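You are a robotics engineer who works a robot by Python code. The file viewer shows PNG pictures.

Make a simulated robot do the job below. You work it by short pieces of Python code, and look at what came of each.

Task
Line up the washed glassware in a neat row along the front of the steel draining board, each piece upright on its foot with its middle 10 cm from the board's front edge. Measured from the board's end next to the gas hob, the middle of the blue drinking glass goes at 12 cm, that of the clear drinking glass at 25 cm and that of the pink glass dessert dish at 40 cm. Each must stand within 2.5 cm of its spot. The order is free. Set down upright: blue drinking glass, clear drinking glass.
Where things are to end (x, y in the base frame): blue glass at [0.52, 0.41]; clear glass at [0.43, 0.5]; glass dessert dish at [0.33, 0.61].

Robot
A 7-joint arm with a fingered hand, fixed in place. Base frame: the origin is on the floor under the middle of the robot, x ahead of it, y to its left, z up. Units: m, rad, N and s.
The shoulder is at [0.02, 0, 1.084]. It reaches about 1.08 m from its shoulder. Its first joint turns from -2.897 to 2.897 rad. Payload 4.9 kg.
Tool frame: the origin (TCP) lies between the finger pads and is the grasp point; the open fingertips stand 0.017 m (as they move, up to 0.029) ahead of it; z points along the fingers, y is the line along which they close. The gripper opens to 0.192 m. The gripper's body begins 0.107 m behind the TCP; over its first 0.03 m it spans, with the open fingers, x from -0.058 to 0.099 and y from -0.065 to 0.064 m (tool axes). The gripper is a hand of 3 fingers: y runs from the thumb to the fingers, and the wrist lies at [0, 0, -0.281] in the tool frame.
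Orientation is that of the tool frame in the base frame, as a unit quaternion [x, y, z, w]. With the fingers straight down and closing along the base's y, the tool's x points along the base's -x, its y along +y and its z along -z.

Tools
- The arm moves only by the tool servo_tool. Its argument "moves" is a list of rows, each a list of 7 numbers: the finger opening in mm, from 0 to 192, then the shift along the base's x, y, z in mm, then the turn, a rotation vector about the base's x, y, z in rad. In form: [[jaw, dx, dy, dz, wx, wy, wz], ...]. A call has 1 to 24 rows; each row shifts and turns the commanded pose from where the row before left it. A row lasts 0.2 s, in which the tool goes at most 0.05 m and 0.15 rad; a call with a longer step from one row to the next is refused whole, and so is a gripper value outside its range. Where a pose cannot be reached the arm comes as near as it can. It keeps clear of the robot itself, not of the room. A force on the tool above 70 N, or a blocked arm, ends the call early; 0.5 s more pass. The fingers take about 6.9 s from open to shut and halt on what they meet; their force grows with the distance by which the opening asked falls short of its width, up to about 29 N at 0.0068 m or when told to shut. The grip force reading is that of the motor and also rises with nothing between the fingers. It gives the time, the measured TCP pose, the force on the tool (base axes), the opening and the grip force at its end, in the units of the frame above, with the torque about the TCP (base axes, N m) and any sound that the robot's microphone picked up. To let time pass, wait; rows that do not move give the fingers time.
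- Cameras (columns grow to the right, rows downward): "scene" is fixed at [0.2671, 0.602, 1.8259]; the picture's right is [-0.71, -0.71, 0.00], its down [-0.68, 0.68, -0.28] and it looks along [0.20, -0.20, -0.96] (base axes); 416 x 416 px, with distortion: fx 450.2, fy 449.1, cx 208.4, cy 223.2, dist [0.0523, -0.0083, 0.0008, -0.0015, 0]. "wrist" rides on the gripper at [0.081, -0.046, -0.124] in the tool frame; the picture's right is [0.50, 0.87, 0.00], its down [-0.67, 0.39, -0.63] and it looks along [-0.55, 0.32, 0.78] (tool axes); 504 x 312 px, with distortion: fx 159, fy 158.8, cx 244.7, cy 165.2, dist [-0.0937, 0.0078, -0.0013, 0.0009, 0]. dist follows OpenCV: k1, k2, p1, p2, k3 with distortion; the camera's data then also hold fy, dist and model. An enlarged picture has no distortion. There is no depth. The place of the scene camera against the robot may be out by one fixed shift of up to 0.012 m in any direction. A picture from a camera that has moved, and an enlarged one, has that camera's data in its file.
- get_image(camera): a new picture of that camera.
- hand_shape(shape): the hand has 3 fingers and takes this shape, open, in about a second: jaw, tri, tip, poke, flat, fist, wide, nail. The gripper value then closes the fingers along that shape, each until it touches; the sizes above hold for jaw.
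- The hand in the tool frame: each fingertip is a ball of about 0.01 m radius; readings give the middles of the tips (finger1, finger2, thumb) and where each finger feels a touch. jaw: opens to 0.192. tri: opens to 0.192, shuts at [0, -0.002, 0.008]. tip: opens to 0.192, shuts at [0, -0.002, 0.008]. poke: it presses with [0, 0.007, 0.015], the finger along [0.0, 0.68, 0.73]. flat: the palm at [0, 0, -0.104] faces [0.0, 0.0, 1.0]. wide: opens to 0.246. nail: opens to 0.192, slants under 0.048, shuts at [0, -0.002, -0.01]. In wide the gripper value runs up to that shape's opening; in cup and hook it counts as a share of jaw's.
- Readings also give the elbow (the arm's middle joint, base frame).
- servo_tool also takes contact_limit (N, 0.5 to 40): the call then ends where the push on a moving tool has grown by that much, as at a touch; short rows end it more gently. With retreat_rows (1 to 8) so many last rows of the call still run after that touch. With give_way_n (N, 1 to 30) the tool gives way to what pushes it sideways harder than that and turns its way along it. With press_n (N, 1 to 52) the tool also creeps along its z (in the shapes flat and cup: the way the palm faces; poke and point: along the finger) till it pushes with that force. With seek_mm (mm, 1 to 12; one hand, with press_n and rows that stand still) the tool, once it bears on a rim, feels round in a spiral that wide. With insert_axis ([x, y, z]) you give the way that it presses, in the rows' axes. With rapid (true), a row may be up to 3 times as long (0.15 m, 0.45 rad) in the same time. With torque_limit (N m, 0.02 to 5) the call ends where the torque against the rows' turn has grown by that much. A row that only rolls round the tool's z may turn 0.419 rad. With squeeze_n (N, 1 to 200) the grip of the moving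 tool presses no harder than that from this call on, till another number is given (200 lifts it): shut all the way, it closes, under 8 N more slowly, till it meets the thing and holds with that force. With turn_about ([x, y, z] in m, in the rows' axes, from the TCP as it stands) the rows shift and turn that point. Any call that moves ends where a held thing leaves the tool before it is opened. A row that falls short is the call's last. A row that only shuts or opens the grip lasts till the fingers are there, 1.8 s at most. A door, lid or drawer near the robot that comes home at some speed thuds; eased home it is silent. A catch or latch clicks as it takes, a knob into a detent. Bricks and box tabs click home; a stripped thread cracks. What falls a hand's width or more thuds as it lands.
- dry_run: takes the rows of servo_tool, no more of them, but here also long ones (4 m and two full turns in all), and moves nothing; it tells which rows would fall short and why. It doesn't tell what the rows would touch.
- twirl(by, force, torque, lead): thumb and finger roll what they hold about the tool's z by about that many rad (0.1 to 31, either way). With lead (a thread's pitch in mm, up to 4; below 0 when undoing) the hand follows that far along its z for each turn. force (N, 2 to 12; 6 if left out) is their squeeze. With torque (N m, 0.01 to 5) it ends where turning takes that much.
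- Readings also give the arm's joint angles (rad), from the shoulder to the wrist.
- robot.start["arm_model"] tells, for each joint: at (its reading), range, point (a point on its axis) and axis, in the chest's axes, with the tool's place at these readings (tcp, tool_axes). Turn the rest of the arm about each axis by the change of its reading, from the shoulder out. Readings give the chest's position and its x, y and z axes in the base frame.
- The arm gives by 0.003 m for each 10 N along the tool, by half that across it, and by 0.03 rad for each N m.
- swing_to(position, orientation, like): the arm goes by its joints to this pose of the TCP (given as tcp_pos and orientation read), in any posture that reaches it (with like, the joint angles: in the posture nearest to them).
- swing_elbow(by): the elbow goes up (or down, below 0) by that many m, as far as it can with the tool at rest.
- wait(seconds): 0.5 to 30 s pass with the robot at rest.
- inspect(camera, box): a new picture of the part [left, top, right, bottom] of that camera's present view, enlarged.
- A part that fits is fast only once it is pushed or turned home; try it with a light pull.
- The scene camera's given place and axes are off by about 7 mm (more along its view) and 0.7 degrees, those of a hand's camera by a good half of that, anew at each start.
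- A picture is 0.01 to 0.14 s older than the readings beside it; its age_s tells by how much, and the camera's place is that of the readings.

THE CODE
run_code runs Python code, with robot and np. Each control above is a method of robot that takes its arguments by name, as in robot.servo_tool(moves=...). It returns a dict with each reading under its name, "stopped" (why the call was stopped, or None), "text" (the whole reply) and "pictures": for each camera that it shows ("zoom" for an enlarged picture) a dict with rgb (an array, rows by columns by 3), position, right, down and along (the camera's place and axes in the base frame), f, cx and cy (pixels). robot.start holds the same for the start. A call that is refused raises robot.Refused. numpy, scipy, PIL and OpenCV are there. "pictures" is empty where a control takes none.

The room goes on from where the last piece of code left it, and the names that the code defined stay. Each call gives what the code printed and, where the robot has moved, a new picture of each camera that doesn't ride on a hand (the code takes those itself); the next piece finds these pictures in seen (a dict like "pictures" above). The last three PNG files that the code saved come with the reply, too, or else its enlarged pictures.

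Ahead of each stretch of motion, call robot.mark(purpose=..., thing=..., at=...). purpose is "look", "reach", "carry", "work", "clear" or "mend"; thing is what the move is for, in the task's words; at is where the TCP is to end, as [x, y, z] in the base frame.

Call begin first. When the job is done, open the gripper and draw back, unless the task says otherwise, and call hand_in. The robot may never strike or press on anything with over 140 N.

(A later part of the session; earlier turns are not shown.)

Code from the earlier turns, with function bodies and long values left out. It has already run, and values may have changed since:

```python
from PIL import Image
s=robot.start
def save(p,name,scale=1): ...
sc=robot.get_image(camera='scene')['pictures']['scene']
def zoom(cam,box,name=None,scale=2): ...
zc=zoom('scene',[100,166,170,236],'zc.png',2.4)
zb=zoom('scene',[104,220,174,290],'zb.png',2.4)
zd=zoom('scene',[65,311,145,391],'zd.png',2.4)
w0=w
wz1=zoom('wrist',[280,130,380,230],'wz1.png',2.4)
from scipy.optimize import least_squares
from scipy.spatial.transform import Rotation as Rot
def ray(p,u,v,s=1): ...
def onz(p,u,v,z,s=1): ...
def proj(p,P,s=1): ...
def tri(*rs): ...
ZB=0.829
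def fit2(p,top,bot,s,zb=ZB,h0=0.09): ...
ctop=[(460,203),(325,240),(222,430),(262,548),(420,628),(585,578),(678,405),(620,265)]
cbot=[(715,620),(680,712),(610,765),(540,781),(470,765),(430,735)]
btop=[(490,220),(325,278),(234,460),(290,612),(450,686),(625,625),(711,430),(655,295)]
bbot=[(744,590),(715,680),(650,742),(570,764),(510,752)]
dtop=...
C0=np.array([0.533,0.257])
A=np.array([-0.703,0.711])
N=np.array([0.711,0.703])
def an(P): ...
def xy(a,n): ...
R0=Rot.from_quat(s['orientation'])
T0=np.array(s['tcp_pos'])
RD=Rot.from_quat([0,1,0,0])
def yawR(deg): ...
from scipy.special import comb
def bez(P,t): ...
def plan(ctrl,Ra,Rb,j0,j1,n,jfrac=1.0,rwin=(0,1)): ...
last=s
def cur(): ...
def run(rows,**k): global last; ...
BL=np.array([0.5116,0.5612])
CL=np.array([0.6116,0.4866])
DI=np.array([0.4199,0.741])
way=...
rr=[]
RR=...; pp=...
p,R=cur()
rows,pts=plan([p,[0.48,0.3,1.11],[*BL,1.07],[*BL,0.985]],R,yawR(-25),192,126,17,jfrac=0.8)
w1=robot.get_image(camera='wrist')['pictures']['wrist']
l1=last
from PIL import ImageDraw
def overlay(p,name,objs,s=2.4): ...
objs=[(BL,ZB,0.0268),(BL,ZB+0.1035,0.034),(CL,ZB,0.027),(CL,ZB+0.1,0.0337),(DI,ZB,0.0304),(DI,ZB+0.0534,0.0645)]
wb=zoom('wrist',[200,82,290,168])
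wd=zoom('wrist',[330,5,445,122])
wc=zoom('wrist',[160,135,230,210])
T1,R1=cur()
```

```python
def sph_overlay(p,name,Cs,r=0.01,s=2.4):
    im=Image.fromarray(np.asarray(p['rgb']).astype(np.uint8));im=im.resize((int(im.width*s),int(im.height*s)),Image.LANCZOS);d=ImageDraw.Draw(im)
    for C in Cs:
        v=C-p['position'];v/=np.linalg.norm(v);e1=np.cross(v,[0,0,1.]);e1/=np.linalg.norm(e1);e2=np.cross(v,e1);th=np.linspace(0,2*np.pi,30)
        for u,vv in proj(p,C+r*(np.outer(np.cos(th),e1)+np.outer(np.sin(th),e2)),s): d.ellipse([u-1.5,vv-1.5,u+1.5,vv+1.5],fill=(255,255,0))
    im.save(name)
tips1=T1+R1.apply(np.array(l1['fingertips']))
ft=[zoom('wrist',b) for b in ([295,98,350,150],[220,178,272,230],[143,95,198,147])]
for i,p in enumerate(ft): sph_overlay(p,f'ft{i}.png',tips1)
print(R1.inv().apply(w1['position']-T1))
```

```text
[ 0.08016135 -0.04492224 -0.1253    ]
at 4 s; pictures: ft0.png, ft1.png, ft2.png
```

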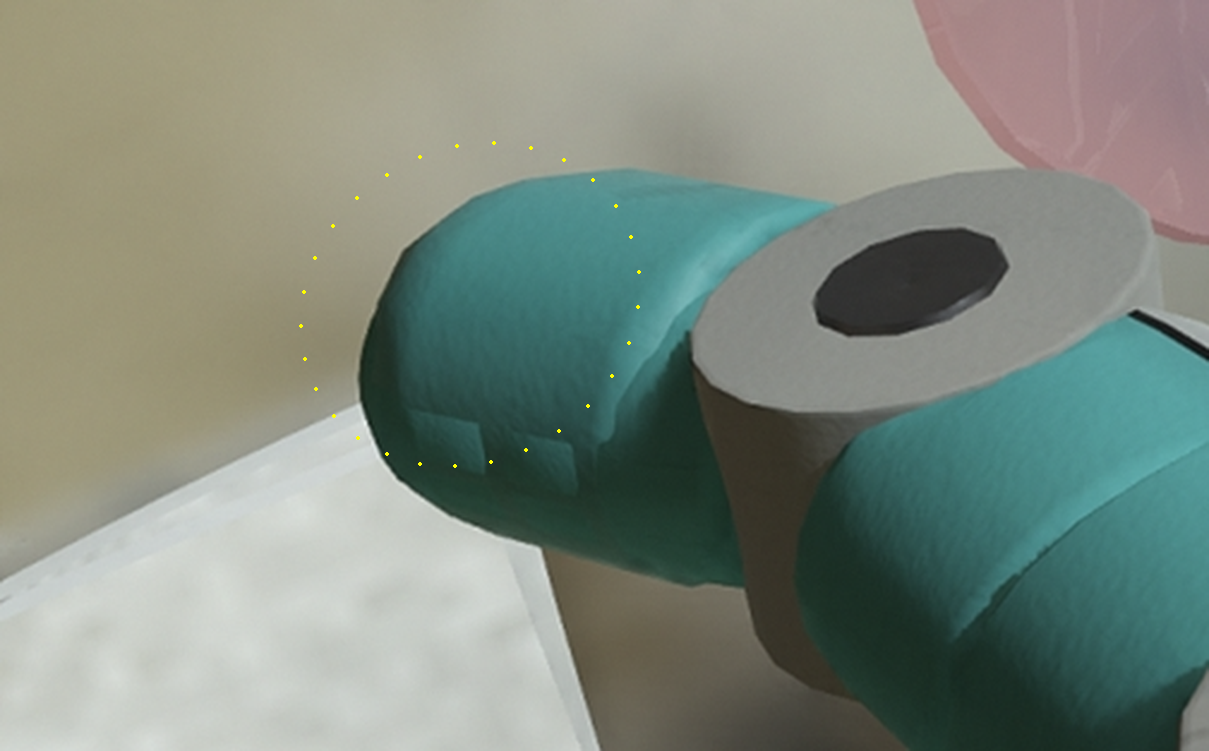

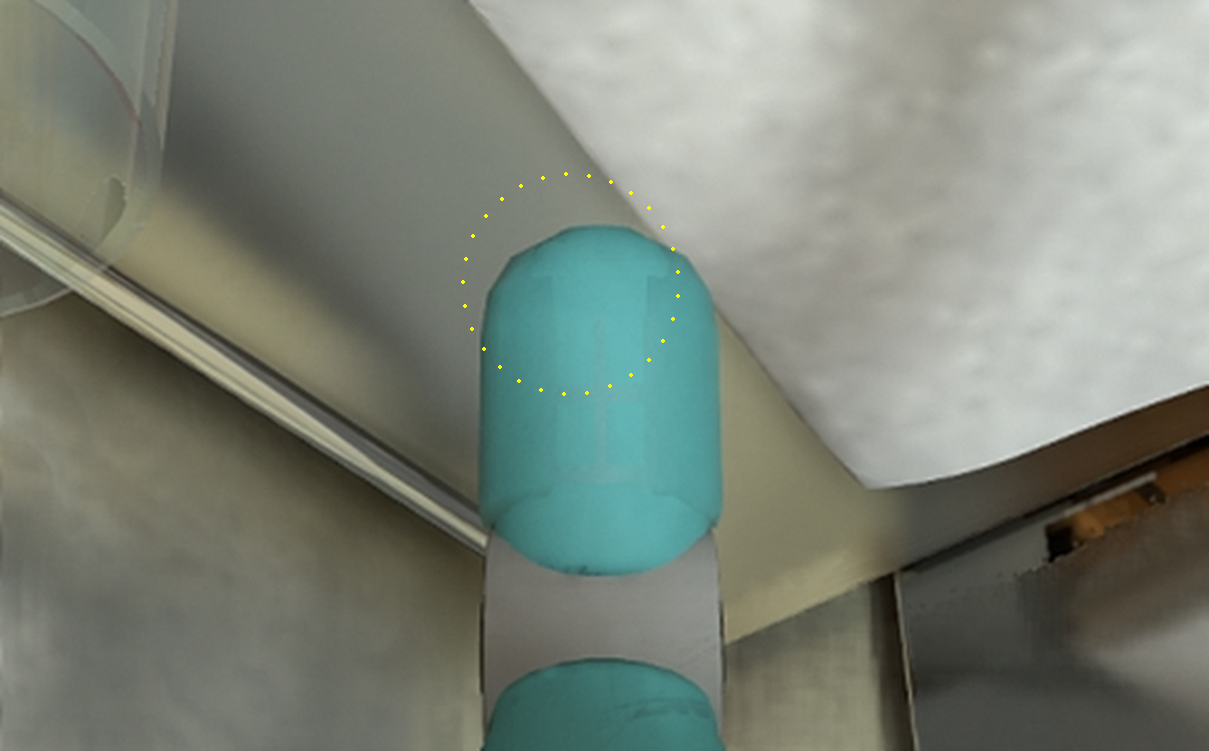

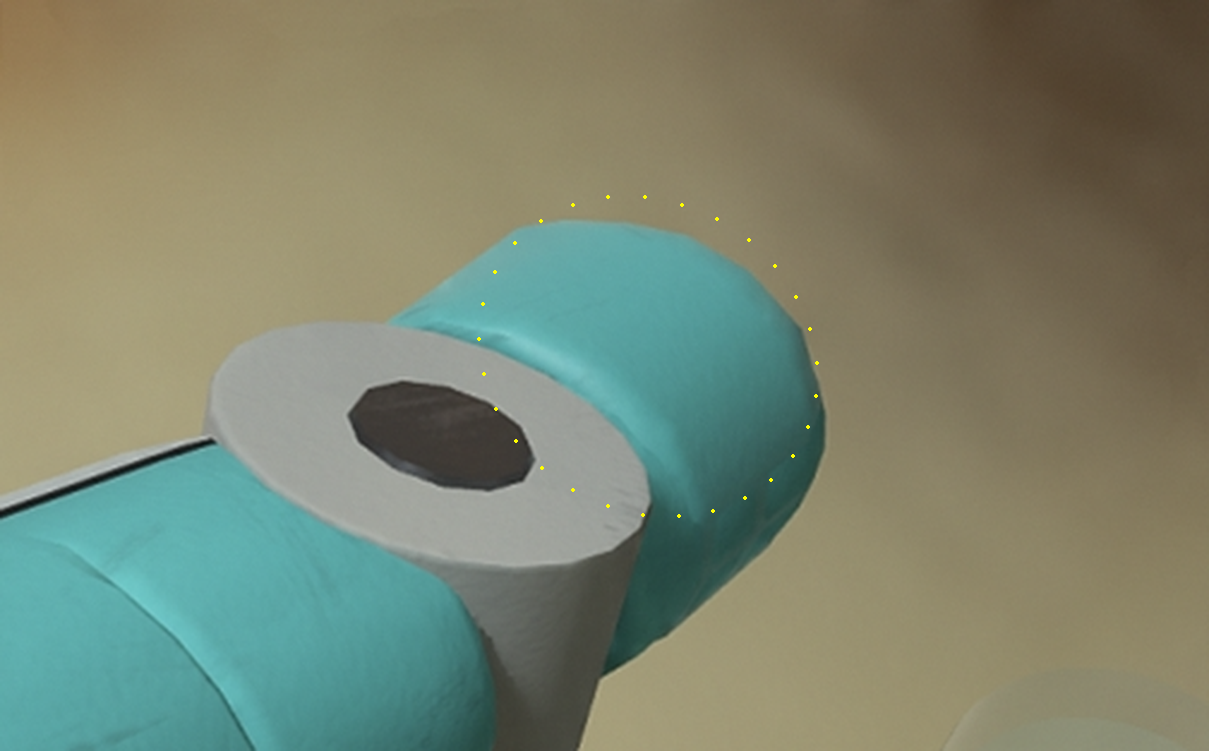

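```python
def corr(p,x):
    q=dict(p);M=np.stack([p['right'],p['down'],p['along']],1)
    q['position']=np.array(p['position'])+M@x[:3];M2=M@Rot.from_rotvec(x[3:6]).as_matrix()
    q['right'],q['down'],q['along']=M2.T;return q
OBS=[('s',zc,'c','t',ctop),('s',zc,'c','b',cbot),('s',zb,'b','t',btop),('s',zb,'b','b',bbot),('s',zd,'d','t',dtop),
 ('w',wb,'b','t',[(600,250),(470,286),(400,350),(367,460),(405,578),(500,648),(610,670),(740,632),(815,550),(838,455),(790,335),(700,270)]),
 ('w',wb,'b','b',[(603,96),(545,108),(500,143),(660,109),(702,143)]),
 ('w',wd,'d','t',[(745,97),(620,126),(500,193),(400,292),(310,425),(267,575),(290,660),(410,715),(570,660),(700,562),(810,425),(860,310),(871,220),(835,130)]),
 ('w',wc,'c','t',[(389,480),(420,550),(510,617),(640,648),(740,627),(801,535),(570,367),(450,395)]),
 ('w',wc,'c','b',[(690,62),(630,82),(770,78)]),
 ('w',wz1,'c','t',[(690,555),(660,592),(595,607),(545,585),(630,523)]),
 ('w',wz1,'c','b',[(482,418),(505,392),(550,378)]),
 ('w',wz1,'b','b',[(723,358),(745,328),(790,311)]),
]
PTS=[[('s',zc,(220,665),2.4),('w',wz1,(547,476),2.4),('w',wc,(916,306),2.4)],
     [('s',sc,(75,499),2.5),('w',wz1,(476,664),2.4),('w',ft[1],(868,488),2.4)],
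     [('s',sc,(578,419),2.5),('w',wz1,(309,143),2.4),('w',w1,(221,280),2.5)]]
TIP=[(ft[0],tips1[0],[(360,375),(402,250),(470,197),(400,480)]),(ft[1],tips1[1],[(600,225),(510,260),(482,335),(718,335),(690,262)]),(ft[2],tips1[2],[(826,415),(800,325),(690,235),(810,495)])]
keys=['b','c','d']
def unpack(x):
    return x[:6],x[6:12],x[12],x[13],{k:x[14+5*i:19+5*i] for i,k in enumerate(keys)}
def resid(x):
    xs,xw,zb_,rt,ob=unpack(x);r=[]
    r+=list(xs[:3]/[0.006,0.006,0.009])+list(xs[3:]/0.009)+list(xw[:3]/0.003)+list(xw[3:]/0.006)+[(rt-0.01)/0.0007,(ob['d'][4]-0.03)/0.001]
    cc=lambda k,p:corr(p,xs if k=='s' else xw)
    for k,p,o,e,uv in OBS:
        q=cc(k,p);cx,cy,h,r1,r0=ob[o]
        for u,v in uv: r.append((np.linalg.norm(onz(q,u,v,zb_+(h if e=='t' else 0),2.4)[:2]-[cx,cy])-(r1 if e=='t' else r0))/(0.002 if p is wz1 else 0.0008))
    for g in PTS:
        rs=[ray(cc(k,p),*uv,s_) for k,p,uv,s_ in g];Am=sum(np.eye(3)-np.outer(d,d) for o,d in rs);b=sum((np.eye(3)-np.outer(d,d))@o for o,d in rs);X=np.linalg.solve(Am,b)
        for o,d in rs: r+=list(np.cross(X-o,d)/0.0025)
    for p,C,uv in TIP:
        for u,v in uv:
            o,d=ray(cc('w',p),u,v,2.4);r.append((np.linalg.norm(np.cross(C-o,d))-rt)/0.001)
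    return np.array(r)
x0=np.r_[np.zeros(12),ZB,0.01,*BL,0.1,0.034,0.027,*CL,0.1,0.034,0.027,*DI,0.055,0.0645,0.03]
o=least_squares(resid,x0,x_scale=0.01);xs,xw,zb_,rt,ob=unpack(o.x)
sd=np.sqrt(np.diag(np.linalg.inv(o.jac.T@o.jac)))
np.set_printoptions(suppress=True,precision=4)
print(xs,xw,zb_,rt,ob,o.cost,len(o.fun));print(sd)
```

```text
[-0.001  -0.002   0.003   0.0016 -0.0024  0.0007] [-0.0024 -0.0045  0.0038 -0.0043 -0.0001  0.0045] 0.8282535533158288 0.01020130353971913 {'b': array([0.5174, 0.5603, 0.1007, 0.0341, 0.0272]), 'c': array([0.6163, 0.4863, 0.1012, 0.0336, 0.0266]), 'd': array([0.4249, 0.7401, 0.0551, 0.0642, 0.03  ])} 12.535920253690572 146
[0.0035 0.0037 0.0051 0.0038 0.0036 0.0028 0.0006 0.0008 0.0014 0.0032
 0.0028 0.0023 0.002  0.0004 0.0012 0.0005 0.002  0.0003 0.0007 0.0013
 0.0008 0.0011 0.0003 0.0006 0.0009 0.0016 0.0023 0.0005 0.001 ]
at 4 s; pictures: none, as the robot has not moved
```

```python
ZB=0.828;BL=ob['b'][:2].copy();CL=ob['c'][:2].copy();DI=ob['d'][:2].copy()
p,R=cur()
rows,pts=plan([p,[*BL,0.96],[*BL,0.917]],R,yawR(-25),124,84,8)
robot.mark(purpose='reach',thing='blue drinking glass',at=[float(BL[0]),float(BL[1]),0.917])
run(rows)
run([[55,0,0,0,0,0,0]],squeeze_n=12)
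w2=robot.get_image(camera='wrist')['pictures']['wrist'];save(w2,'w2.png',2.5)
```

```text
t: 6.0
tcp_pos: [0.5176, 0.5587, 0.9187]
orientation: [0.219, 0.976, 0.0, 0.0]
contact_force: [-0.2, 0.2, 0.8]
ft_torque: [0.07, -0.02, -0.02]
grip_width: 0.0843
grasp_force: 0.1
shape: jaw
fingertips: [[0.0442, 0.0248, 0.0082], [-0.0437, 0.0261, 0.0083], [-0.0003, -0.0521, 0.0068]]
touch: [[0.0355, 0.0228, 0.0113], -, -]
joint angles: [-0.935, 0.96, 0.084, 0.726, 0.0, 1.372, -0.194]
elbow: [0.2109, 0.2612, 1.2456]
joints allow a turn about the tool's z of: [3.142, -2.793]
chest position: [-0.0, -0.0002, 1.0833]
chest axes: [[1.0, 0.0, -0.0001], [0.0, 1.0, -0.0001], [0.0001, 0.0001, 1.0]]
stopped: None
t: 7.4
tcp_pos: [0.5175, 0.5587, 0.9188]
orientation: [0.219, 0.976, 0.0, 0.0]
contact_force: [0.1, -0.1, 0.2]
mean force: [-0.02, 0.04, 0.05]
ft_torque: [0.01, 0.0, 0.02]
grip_width: 0.0542
grasp_force: 0.0
shape: jaw
fingertips: [[0.0315, 0.0194, 0.0079], [-0.0311, 0.018, 0.0063], [-0.0001, -0.0374, 0.0081]]
joint angles: [-0.935, 0.96, 0.084, 0.726, 0.0, 1.372, -0.194]
elbow: [0.2109, 0.2612, 1.2456]
joints allow a turn about the tool's z of: [3.142, -2.793]
chest position: [-0.0, -0.0002, 1.0833]
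chest axes: [[1.0, 0.0, -0.0001], [0.0, 1.0, -0.0001], [0.0001, 0.0001, 1.0]]
stopped: None
at 7 s; pictures: scene, w2.png
```

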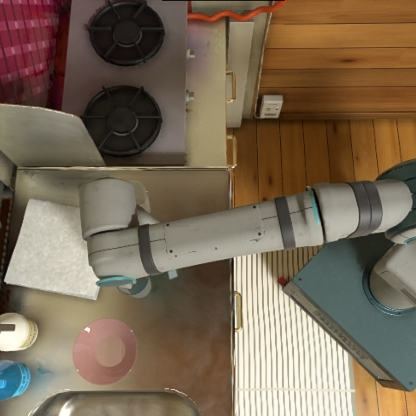

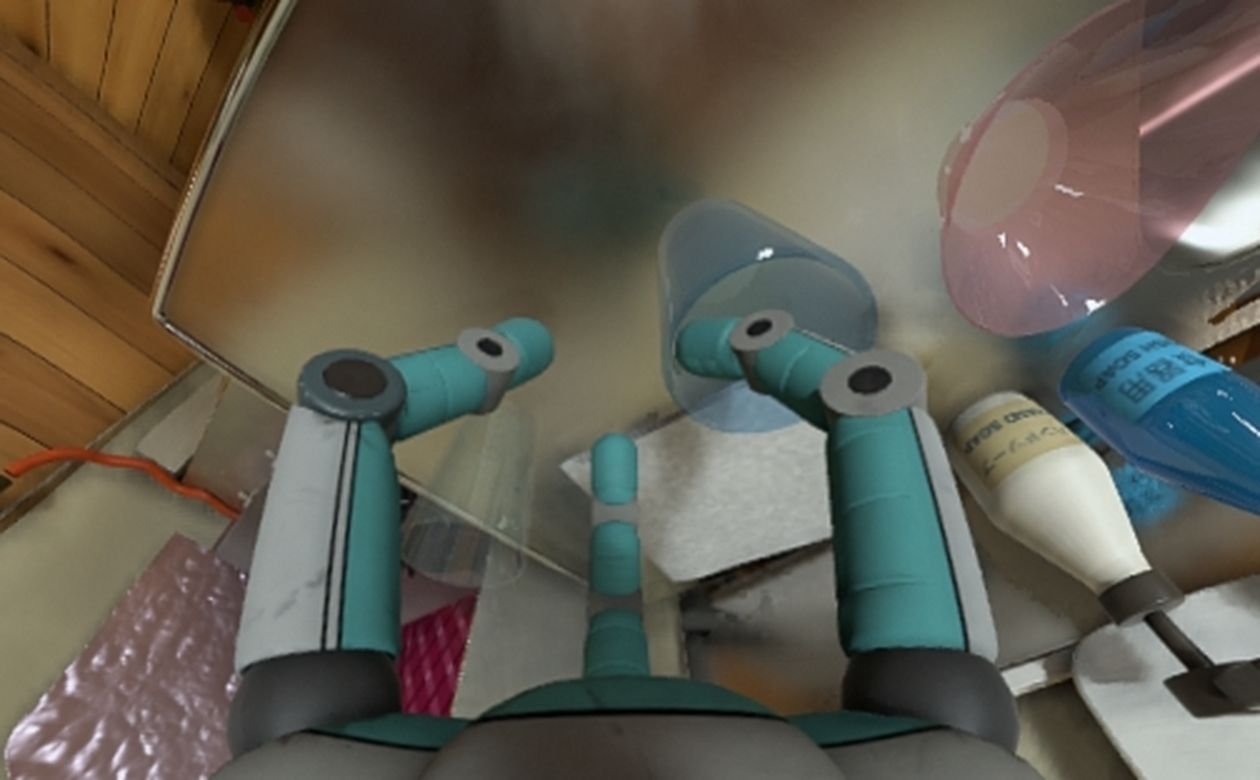

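```python
def wz(box):
    return corr(zoom('wrist',box),xw)
wb2=wz([250,70,365,182])
objs=[(BL,ZB,0.0272),(BL,ZB+0.1007,0.0341),(CL,ZB,0.0266),(CL,ZB+0.1012,0.0336),(DI,ZB,0.03),(DI,ZB+0.0551,0.0642)]
overlay(wb2,'wb2.png',objs)
zb2=corr(zoom('scene',[100,250,170,320]),xs);overlay(zb2,'zb2.png',objs)
overlay(corr(w2,xw),'w2o.png',objs,2.5)
```

```text
at 7 s; pictures: wb2.png, zb2.png, w2o.png
```

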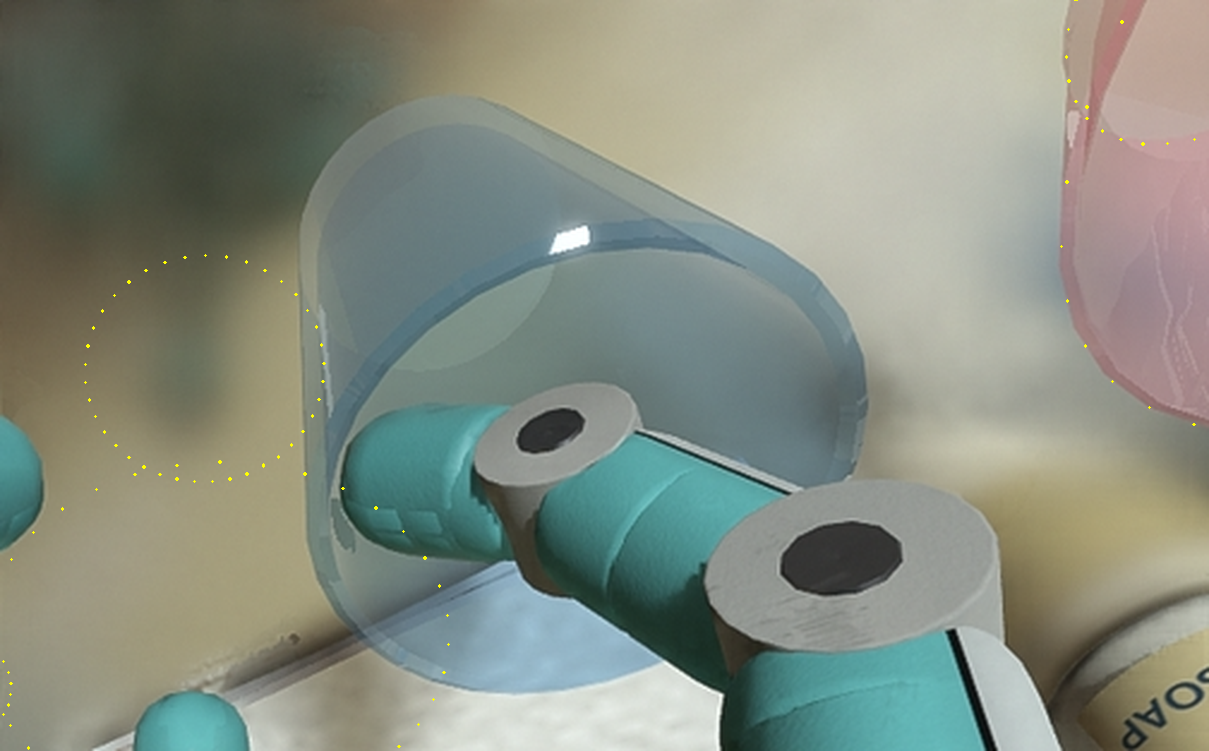

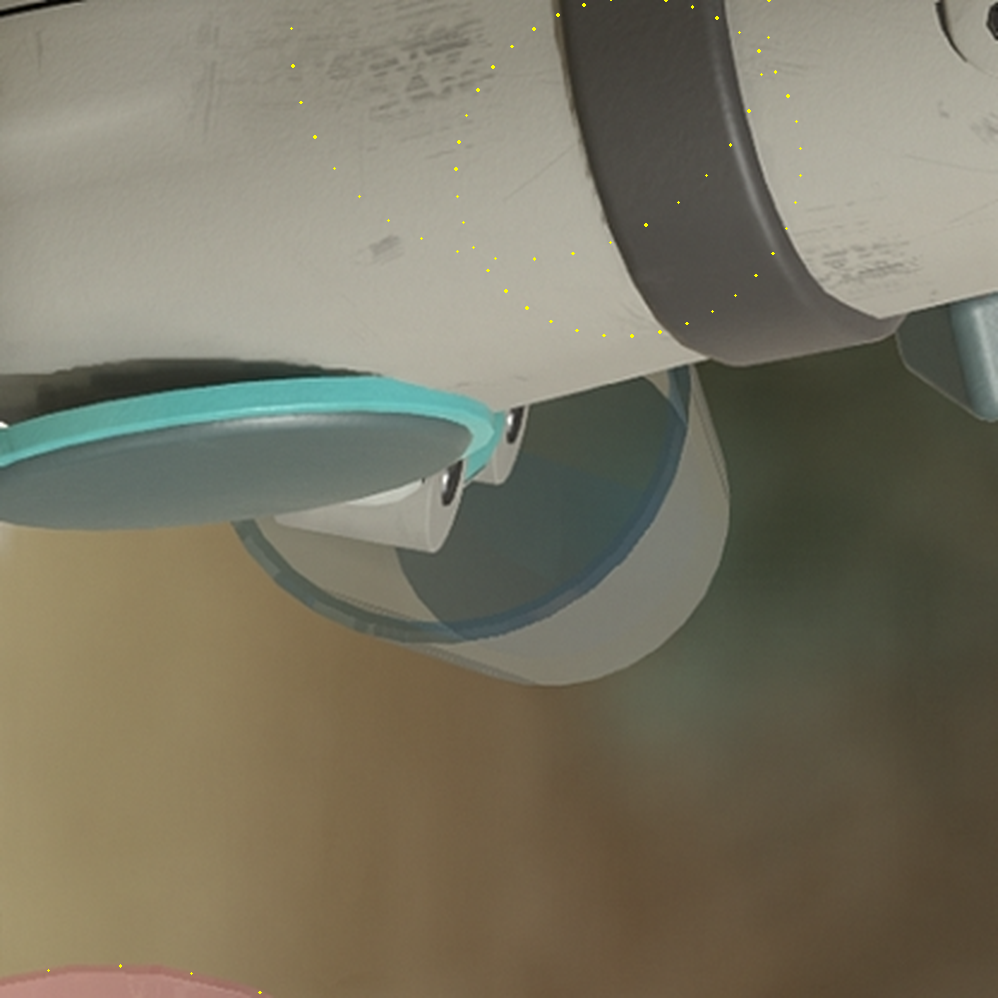

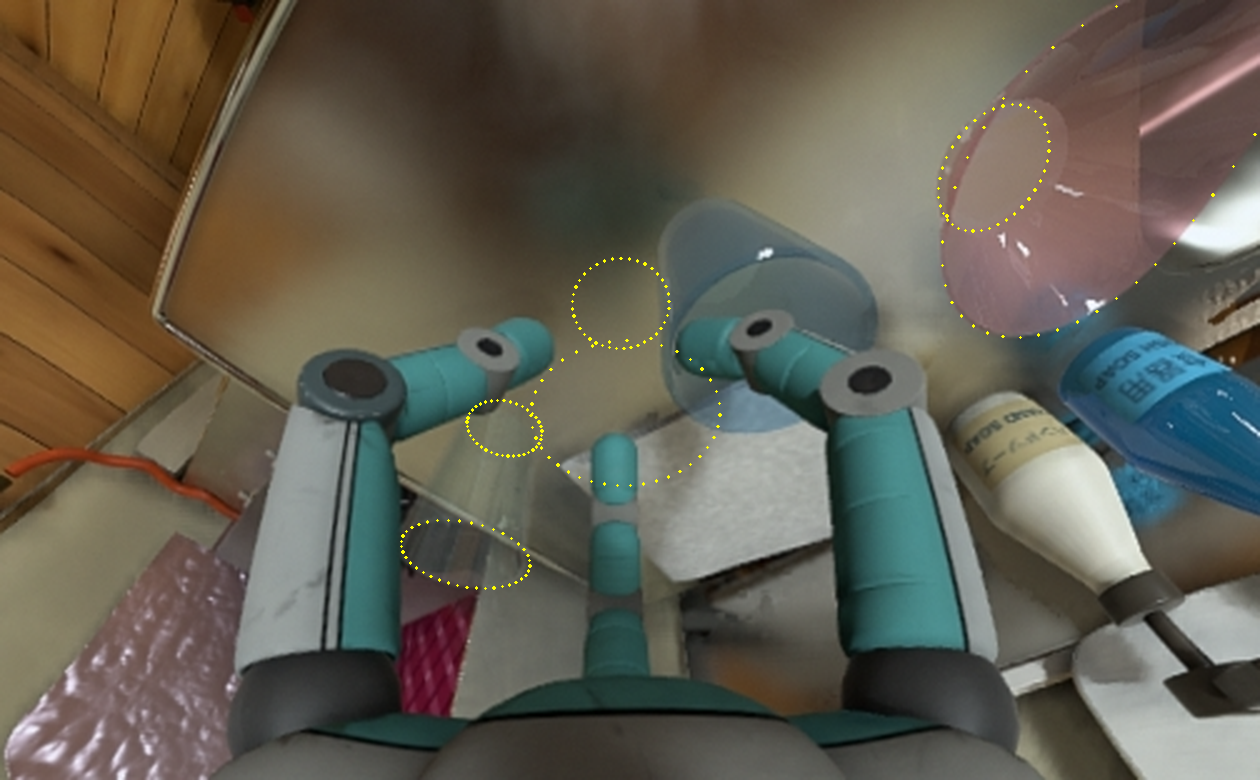

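```python
def cfit(p,uv,z,r,s=2.4):
    P=np.array([onz(p,u,v,z,s)[:2] for u,v in uv])
    best=None
    for dx in [(0,0),(r,0),(-r,0),(0,r),(0,-r)]:
        o=least_squares(lambda c:np.linalg.norm(P-c,axis=1)-r,P.mean(0)+dx)
        if best is None or o.cost<best.cost: best=o
    return best.x,np.abs(best.fun).max().round(4)
print('rim w',cfit(wb2,[(660,220),(545,234),(440,288),(350,385),(307,500),(320,590),(400,668),(520,693),(650,668),(866,400),(820,278),(750,232)],ZB+0.1007,0.0341))
print('foot w',cfit(wb2,[(455,96),(400,105),(345,143),(310,195),(300,240),(495,104)],ZB,0.0272))
print('rim s',cfit(zb2,[(235,525),(310,607),(440,641),(560,612),(650,530),(690,410)],ZB+0.1007,0.0341))
print('foot s',cfit(zb2,[(729,510),(700,600),(630,665),(555,685)],ZB,0.0272))
p,R=cur();print(p+R.apply(np.array(last['fingertips'])))
```

```text
rim w (array([0.4849, 0.6036]), np.float64(0.0009))
foot w (array([0.4841, 0.6045]), np.float64(0.0002))
rim s (array([0.4857, 0.6048]), np.float64(0.0003))
foot s (array([0.4857, 0.6054]), np.float64(0.0001))
[[0.4973 0.5897 0.9109]
 [0.5533 0.5617 0.9125]
 [0.5016 0.5248 0.9107]]
at 7 s; pictures: none, as the robot has not moved
```

```python
BL=np.array([0.4847,0.6042])
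p,R=cur()
rows,pts=plan([p,[p[0]-0.001,p[1]+0.002,0.975],[p[0]-0.004,p[1]+0.006,0.985],[*BL,0.972]],R,yawR(-25),58,106,11,jfrac=0.85)
print(pts)
robot.mark(purpose='mend',thing='blue drinking glass',at=[float(BL[0]),float(BL[1]),0.972])
run(rows)
def model(): return [(BL,ZB,0.0272),(BL,ZB+0.1007,0.0341),(CL,ZB,0.0266),(CL,ZB+0.1012,0.0336),(DI,ZB,0.03),(DI,ZB+0.0551,0.0642)]
def look(name='w.png'):
    q=corr(robot.get_image(camera='wrist')['pictures']['wrist'],xw);overlay(q,name,model(),2.5);return q
w3=look()
```

```text
[[0.5175 0.5587 0.9188]
 [0.5174 0.5588 0.9217]
 [0.5173 0.5592 0.9297]
 [0.5168 0.5598 0.9408]
 [0.516  0.561  0.9523]
 [0.5143 0.5635 0.9635]
 [0.5105 0.5688 0.9729]
 [0.5042 0.5774 0.9769]
 [0.4974 0.5868 0.9766]
 [0.491  0.5956 0.9746]
 [0.4864 0.6019 0.9727]
 [0.4847 0.6042 0.972 ]]
t: 10.1
tcp_pos: [0.4853, 0.6054, 0.972]
orientation: [0.219, 0.976, -0.001, 0.001]
contact_force: [0.8, -0.7, 0.7]
ft_torque: [0.03, 0.02, -0.05]
grip_width: 0.105
grasp_force: 0.1
shape: jaw
fingertips: [[0.0548, 0.0312, 0.008], [-0.0539, 0.0309, 0.0074], [0.0004, -0.0624, 0.0078]]
joint angles: [-1.007, 1.101, -0.037, 0.518, -0.002, 1.56, -0.122]
elbow: [0.2015, 0.2857, 1.2175]
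joints allow a turn about the tool's z of: [3.142, -2.793]
chest position: [-0.0, -0.0002, 1.0833]
chest axes: [[1.0, 0.0, -0.0001], [0.0, 1.0, -0.0001], [0.0001, 0.0001, 1.0]]
stopped: None
at 10 s; pictures: scene, w.png
```

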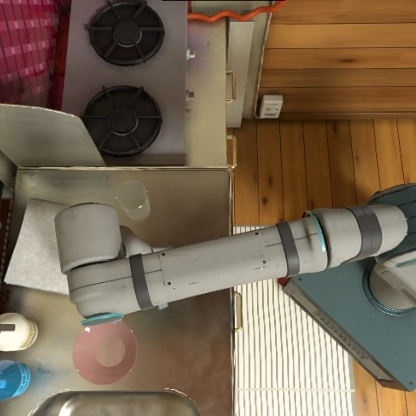

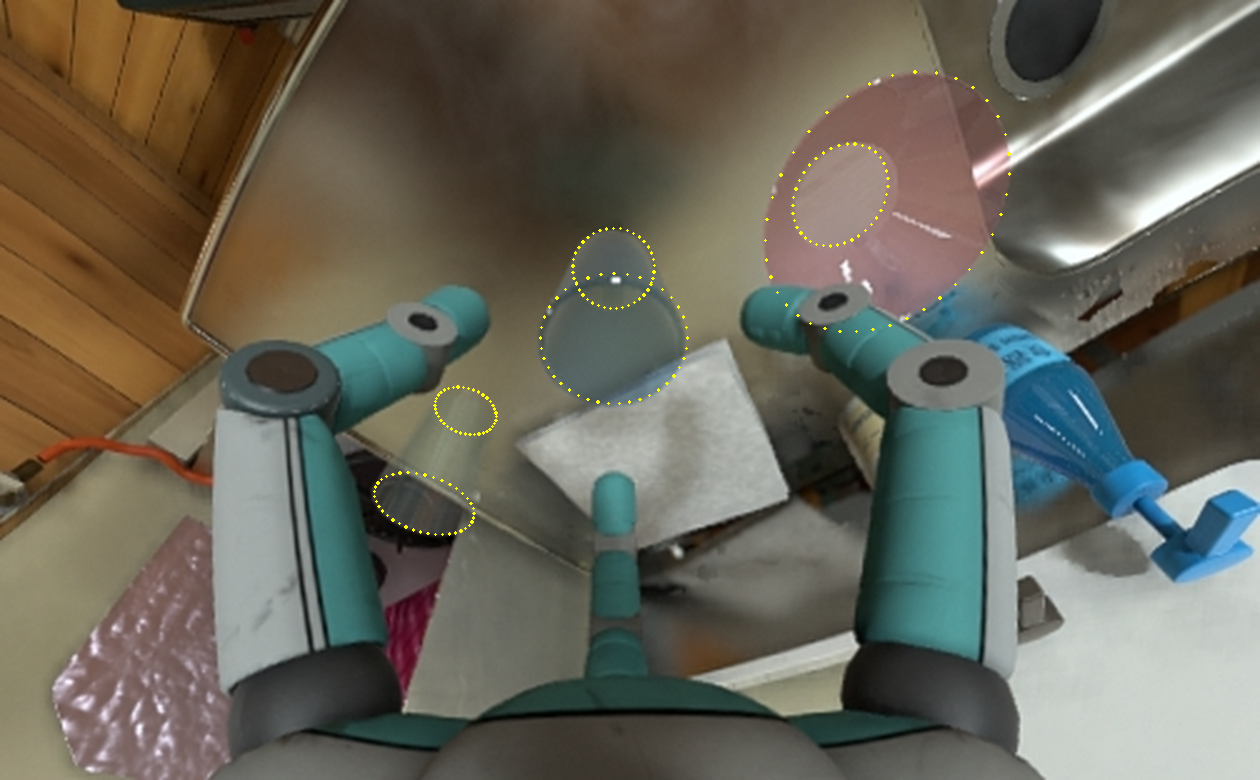

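```python
p,R=cur()
rows,pts=plan([p,[*BL,0.95],[*BL,0.916]],R,yawR(-25),105,86,7)
robot.mark(purpose='reach',thing='blue drinking glass',at=[float(BL[0]),float(BL[1]),0.916])
run(rows)
w4=look()
```

```text
t: 11.9
tcp_pos: [0.4841, 0.6055, 0.9158]
orientation: [0.214, 0.977, 0.001, 0.001]
contact_force: [0.8, 0.1, 0.1]
ft_torque: [0.03, -0.03, 0.01]
grip_width: 0.0834
grasp_force: 0.0
shape: jaw
fingertips: [[0.0439, 0.0247, 0.0079], [-0.0445, 0.025, 0.0083], [0.0006, -0.0521, 0.0078]]
joint angles: [-1.005, 1.058, 0.042, 0.62, 0.0, 1.424, -0.133]
elbow: [0.1996, 0.2841, 1.2198]
joints allow a turn about the tool's z of: [3.142, -2.793]
chest position: [-0.0, -0.0002, 1.0833]
chest axes: [[1.0, 0.0, -0.0001], [0.0, 1.0, -0.0001], [0.0001, 0.0001, 1.0]]
stopped: None
at 12 s; pictures: scene, w.png
```

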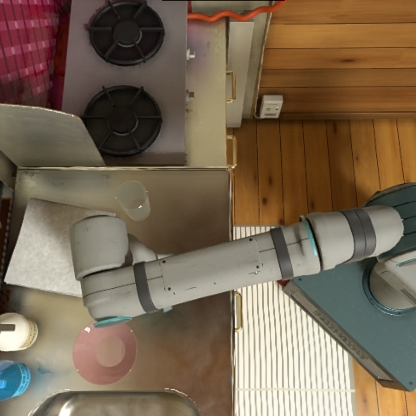

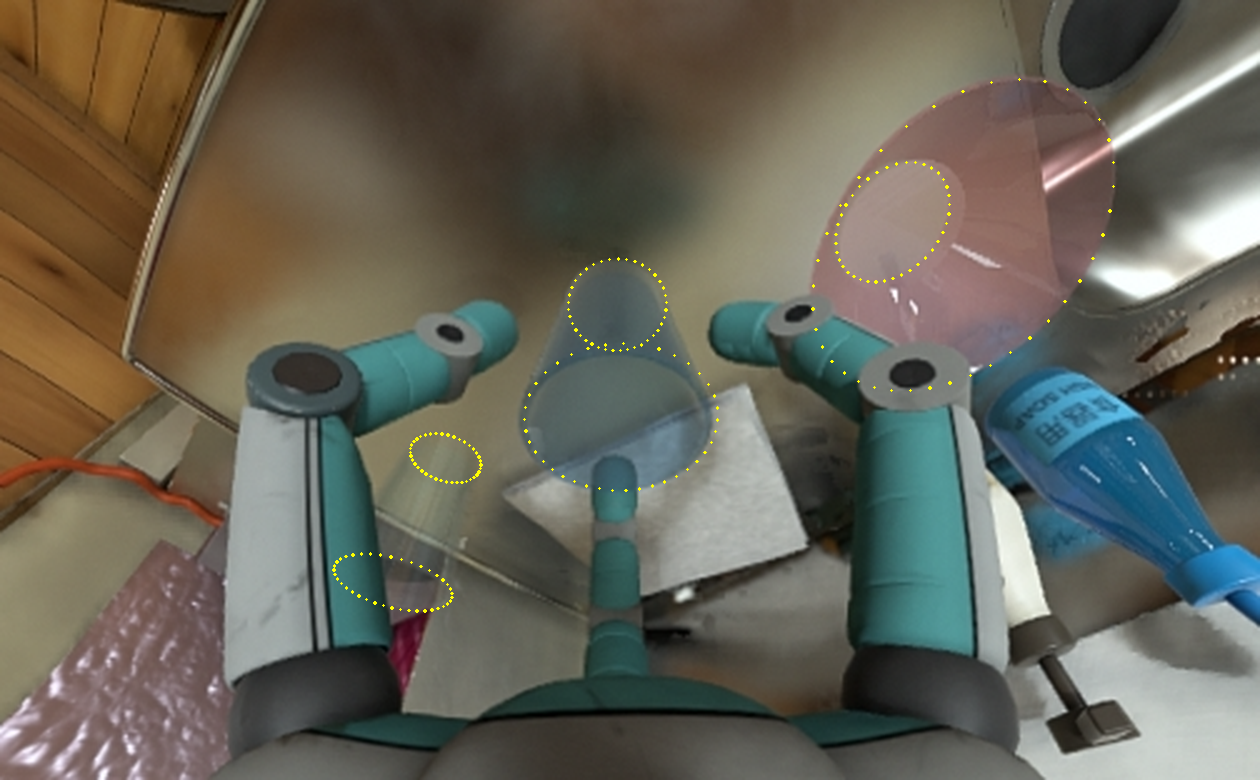

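```python
run([[52,0,0,0,0,0,0]],squeeze_n=12)
w5=look()
```

```text
t: 13.2
tcp_pos: [0.4838, 0.6046, 0.9133]
orientation: [0.214, 0.977, 0.001, 0.001]
contact_force: [0.0, -0.9, 1.4]
mean force: [0.0, 0.02, 0.03]
ft_torque: [0.01, -0.02, 0.02]
grip_width: 0.0602
grasp_force: 11.8
shape: jaw
fingertips: [[0.0329, 0.0191, 0.0067], [-0.033, 0.019, 0.0069], [0.0001, -0.0382, 0.0074]]
touch: [[0.0279, 0.0137, 0.0074], [-0.0278, 0.0142, 0.0071], [-0.0008, -0.0308, 0.0061]]
joint angles: [-1.005, 1.058, 0.044, 0.62, 0.0, 1.422, -0.133]
elbow: [0.1996, 0.2841, 1.2198]
joints allow a turn about the tool's z of: [3.142, -2.793]
chest position: [-0.0, -0.0001, 1.0833]
chest axes: [[1.0, 0.0, -0.0001], [0.0, 1.0, -0.0002], [0.0001, 0.0002, 1.0]]
stopped: None
at 13 s; pictures: scene, w.png
```

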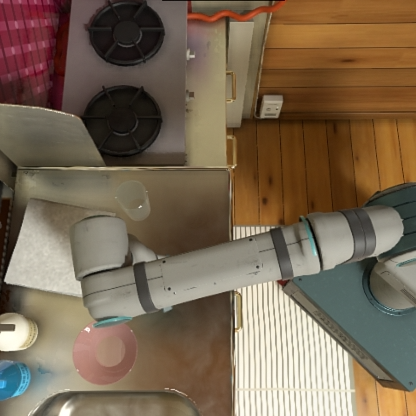

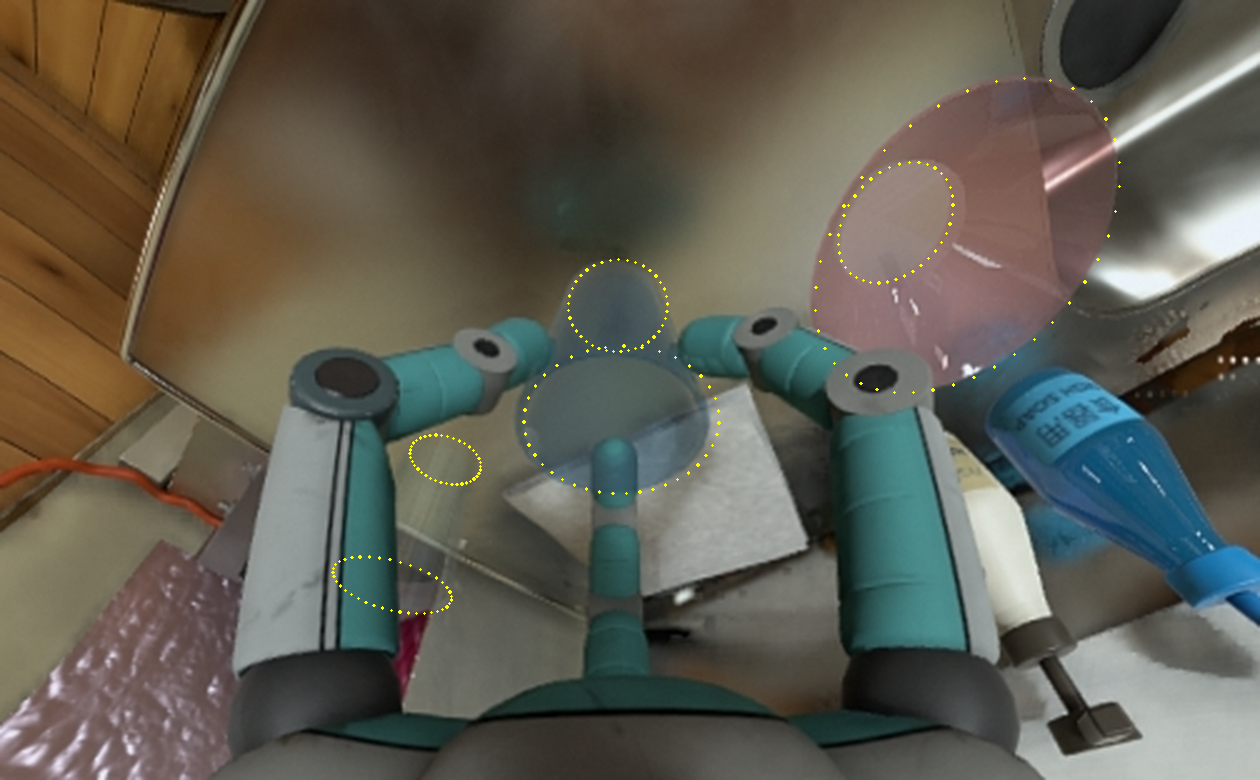

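```python
TB=np.array([0.52,0.411]);TC=np.array([0.43,0.503]);TD=np.array([0.326,0.61])
p=np.array([0.4842,0.605,0.915]);R=yawR(-25)
rows,pts=plan([p,[p[0],p[1],0.975],[0.475,0.5,0.97],[*TB,0.975],[*TB,0.925]],R,R,52,52,16)
robot.mark(purpose='carry',thing='blue drinking glass',at=[0.52,0.411,0.915])
run(rows)
BL=TB.copy();w6=look()
```

```text
t: 16.8
tcp_pos: [0.5199, 0.4113, 0.9264]
orientation: [0.214, 0.977, 0.001, 0.001]
contact_force: [0.5, -0.1, -1.4]
ft_torque: [-0.01, 0.01, -0.03]
grip_width: 0.0602
grasp_force: 11.7
shape: jaw
fingertips: [[0.0329, 0.0191, 0.0067], [-0.033, 0.019, 0.0069], [0.0001, -0.0382, 0.0074]]
touch: [[0.0284, 0.0135, 0.0068], [-0.0275, 0.0146, 0.0074], [-0.0012, -0.0311, 0.0065]]
joint angles: [-0.792, 0.503, 0.274, 1.216, 0.0, 1.15, -0.346]
elbow: [0.1892, 0.1718, 1.3445]
joints allow a turn about the tool's z of: [3.316, -2.618]
chest position: [-0.0, -0.0002, 1.0833]
chest axes: [[1.0, 0.0, -0.0001], [0.0, 1.0, -0.0001], [0.0001, 0.0001, 1.0]]
stopped: None
at 17 s; pictures: scene, w.png
```

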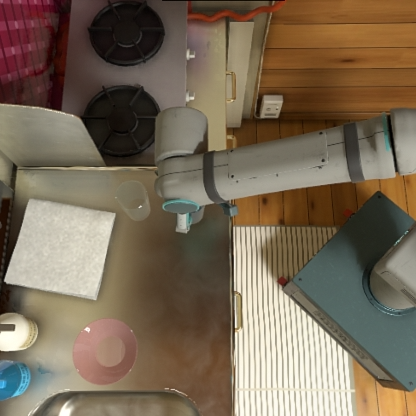

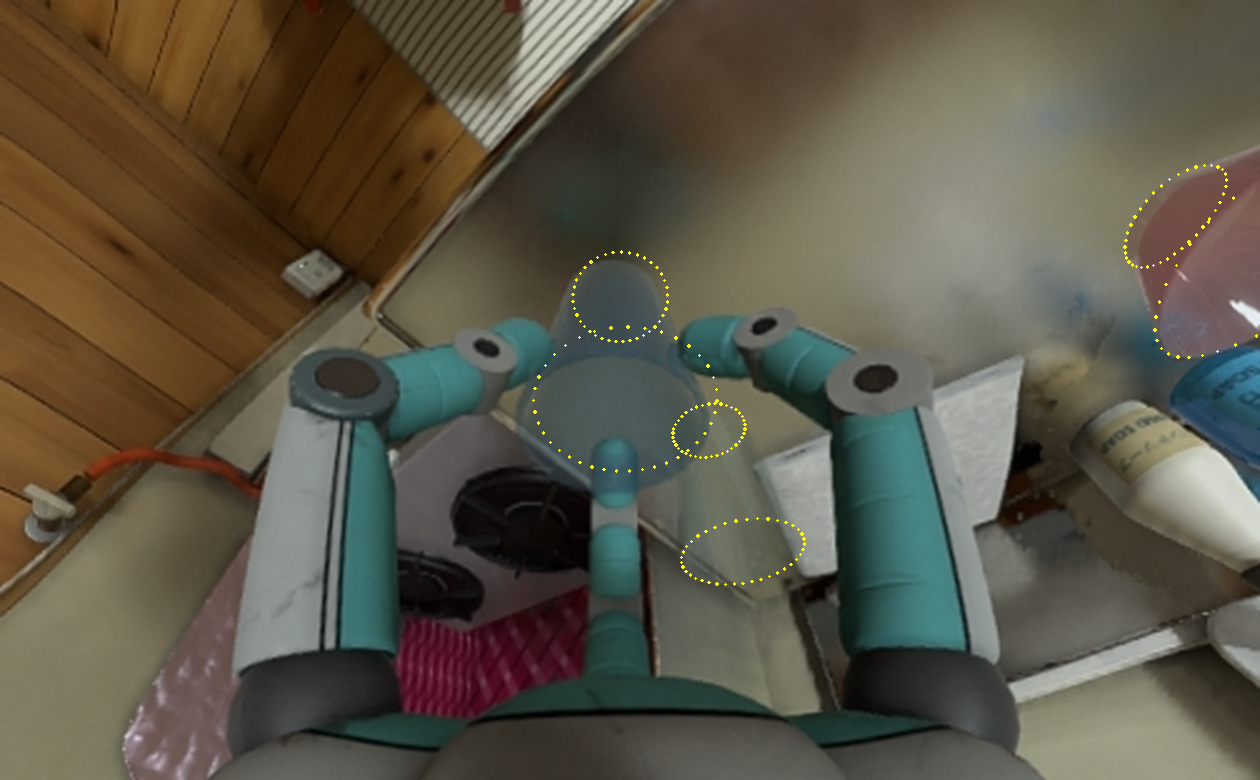

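```python
run([[52,0,0,dz,0,0,0] for dz in (-3,-3,-2.5,-2,-1.5,-1)]+[[52,0,0,0,0,0,0]]*0,contact_limit=3)
w7=look()
```

```text
t: 18.3
tcp_pos: [0.5202, 0.4096, 0.9153]
orientation: [0.214, 0.977, 0.001, 0.002]
contact_force: [-0.4, 0.9, 0.6]
ft_torque: [-0.03, 0.02, -0.01]
grip_width: 0.0602
grasp_force: 11.6
shape: jaw
fingertips: [[0.0329, 0.0191, 0.0067], [-0.033, 0.019, 0.0069], [0.0001, -0.0382, 0.0074]]
touch: [[0.0281, 0.0136, 0.0062], [-0.0282, 0.0143, 0.0062], [-0.001, -0.0308, 0.0059]]
joint angles: [-0.792, 0.51, 0.283, 1.22, 0.0, 1.127, -0.346]
elbow: [0.1936, 0.1747, 1.3415]
joints allow a turn about the tool's z of: [3.316, -2.618]
chest position: [-0.0, -0.0002, 1.0833]
chest axes: [[1.0, 0.0, -0.0001], [0.0, 1.0, -0.0001], [0.0001, 0.0001, 1.0]]
stopped: None
at 18 s; pictures: scene, w.png
```

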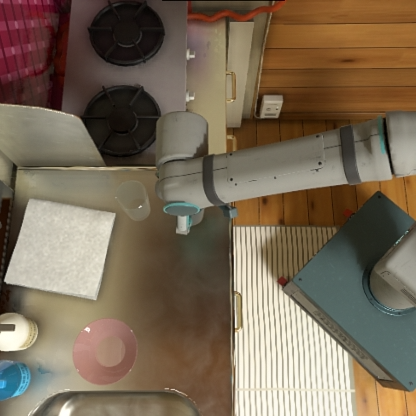

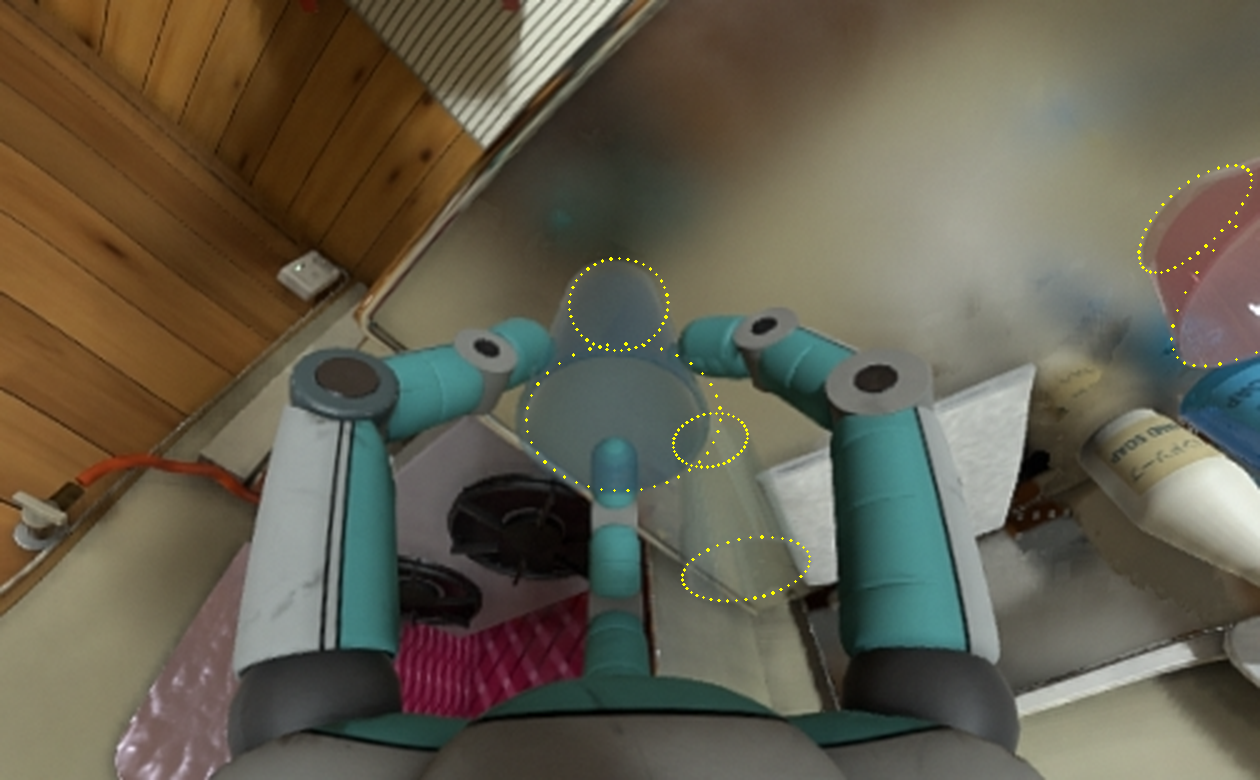

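```python
robot.mark(purpose='clear',thing='blue drinking glass',at=[0.52,0.411,0.915])
run([[84,0,0,0,0,0,0]])
assert 'touch' not in last or last['grasp_force']<1
p=np.array([0.52,0.4105,0.9135]);R=yawR(-25)
rows,pts=plan([p,[p[0],p[1],0.985],[p[0],p[1],1.0],[CL[0]-0.015,CL[1]-0.012,0.99],[*CL,0.972]],R,yawR(0),84,106,12,jfrac=0.6,rwin=(0.3,1))
print(pts)
robot.mark(purpose='reach',thing='clear drinking glass',at=[float(CL[0]),float(CL[1]),0.916])
run(rows)
w8=look()
```

```text
t: 19.5
tcp_pos: [0.5201, 0.4095, 0.9141]
orientation: [0.214, 0.977, 0.001, 0.001]
contact_force: [-0.2, -0.4, -0.3]
mean force: [0.48, 0.13, 0.41]
ft_torque: [0.01, 0.0, -0.01]
grip_width: 0.0854
grasp_force: 0.1
shape: jaw
fingertips: [[0.0447, 0.026, 0.0066], [-0.0452, 0.026, 0.0072], [0.0001, -0.0511, 0.0072]]
joint angles: [-0.792, 0.51, 0.284, 1.22, 0.0, 1.126, -0.346]
elbow: [0.1922, 0.1742, 1.3418]
joints allow a turn about the tool's z of: [3.316, -2.618]
chest position: [-0.0, -0.0002, 1.0833]
chest axes: [[1.0, 0.0, -0.0001], [0.0, 1.0, -0.0001], [0.0001, 0.0001, 1.0]]
stopped: None
[[0.52   0.4105 0.9135]
 [0.52   0.4105 0.9179]
 [0.5201 0.4106 0.9301]
 [0.5208 0.4111 0.9475]
 [0.5242 0.4138 0.9658]
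 [0.5335 0.4211 0.9802]
 [0.5473 0.432  0.9868]
 [0.5621 0.4436 0.9884]
 [0.577  0.4553 0.9873]
 [0.5916 0.4668 0.9842]
 [0.6048 0.4772 0.9796]
 [0.6135 0.4841 0.9746]
 [0.6163 0.4863 0.972 ]]
t: 22.9
tcp_pos: [0.6158, 0.4861, 0.9705]
orientation: [-0.001, 1.0, 0.0, -0.001]
contact_force: [0.3, -0.1, -0.5]
ft_torque: [-0.03, 0.0, 0.01]
grip_width: 0.1047
grasp_force: 0.2
shape: jaw
fingertips: [[0.054, 0.0317, 0.0073], [-0.0548, 0.0313, 0.0084], [0.0, -0.0615, 0.0082]]
joint angles: [-0.773, 1.178, -0.07, 0.426, -0.002, 1.607, -0.799]
elbow: [0.2685, 0.2436, 1.1968]
joints allow a turn about the tool's z of: [3.665, -2.094]
chest position: [-0.0, -0.0002, 1.0833]
chest axes: [[1.0, 0.0, -0.0001], [0.0, 1.0, -0.0001], [0.0001, 0.0001, 1.0]]
stopped: None
at 23 s; pictures: scene, w.png
```

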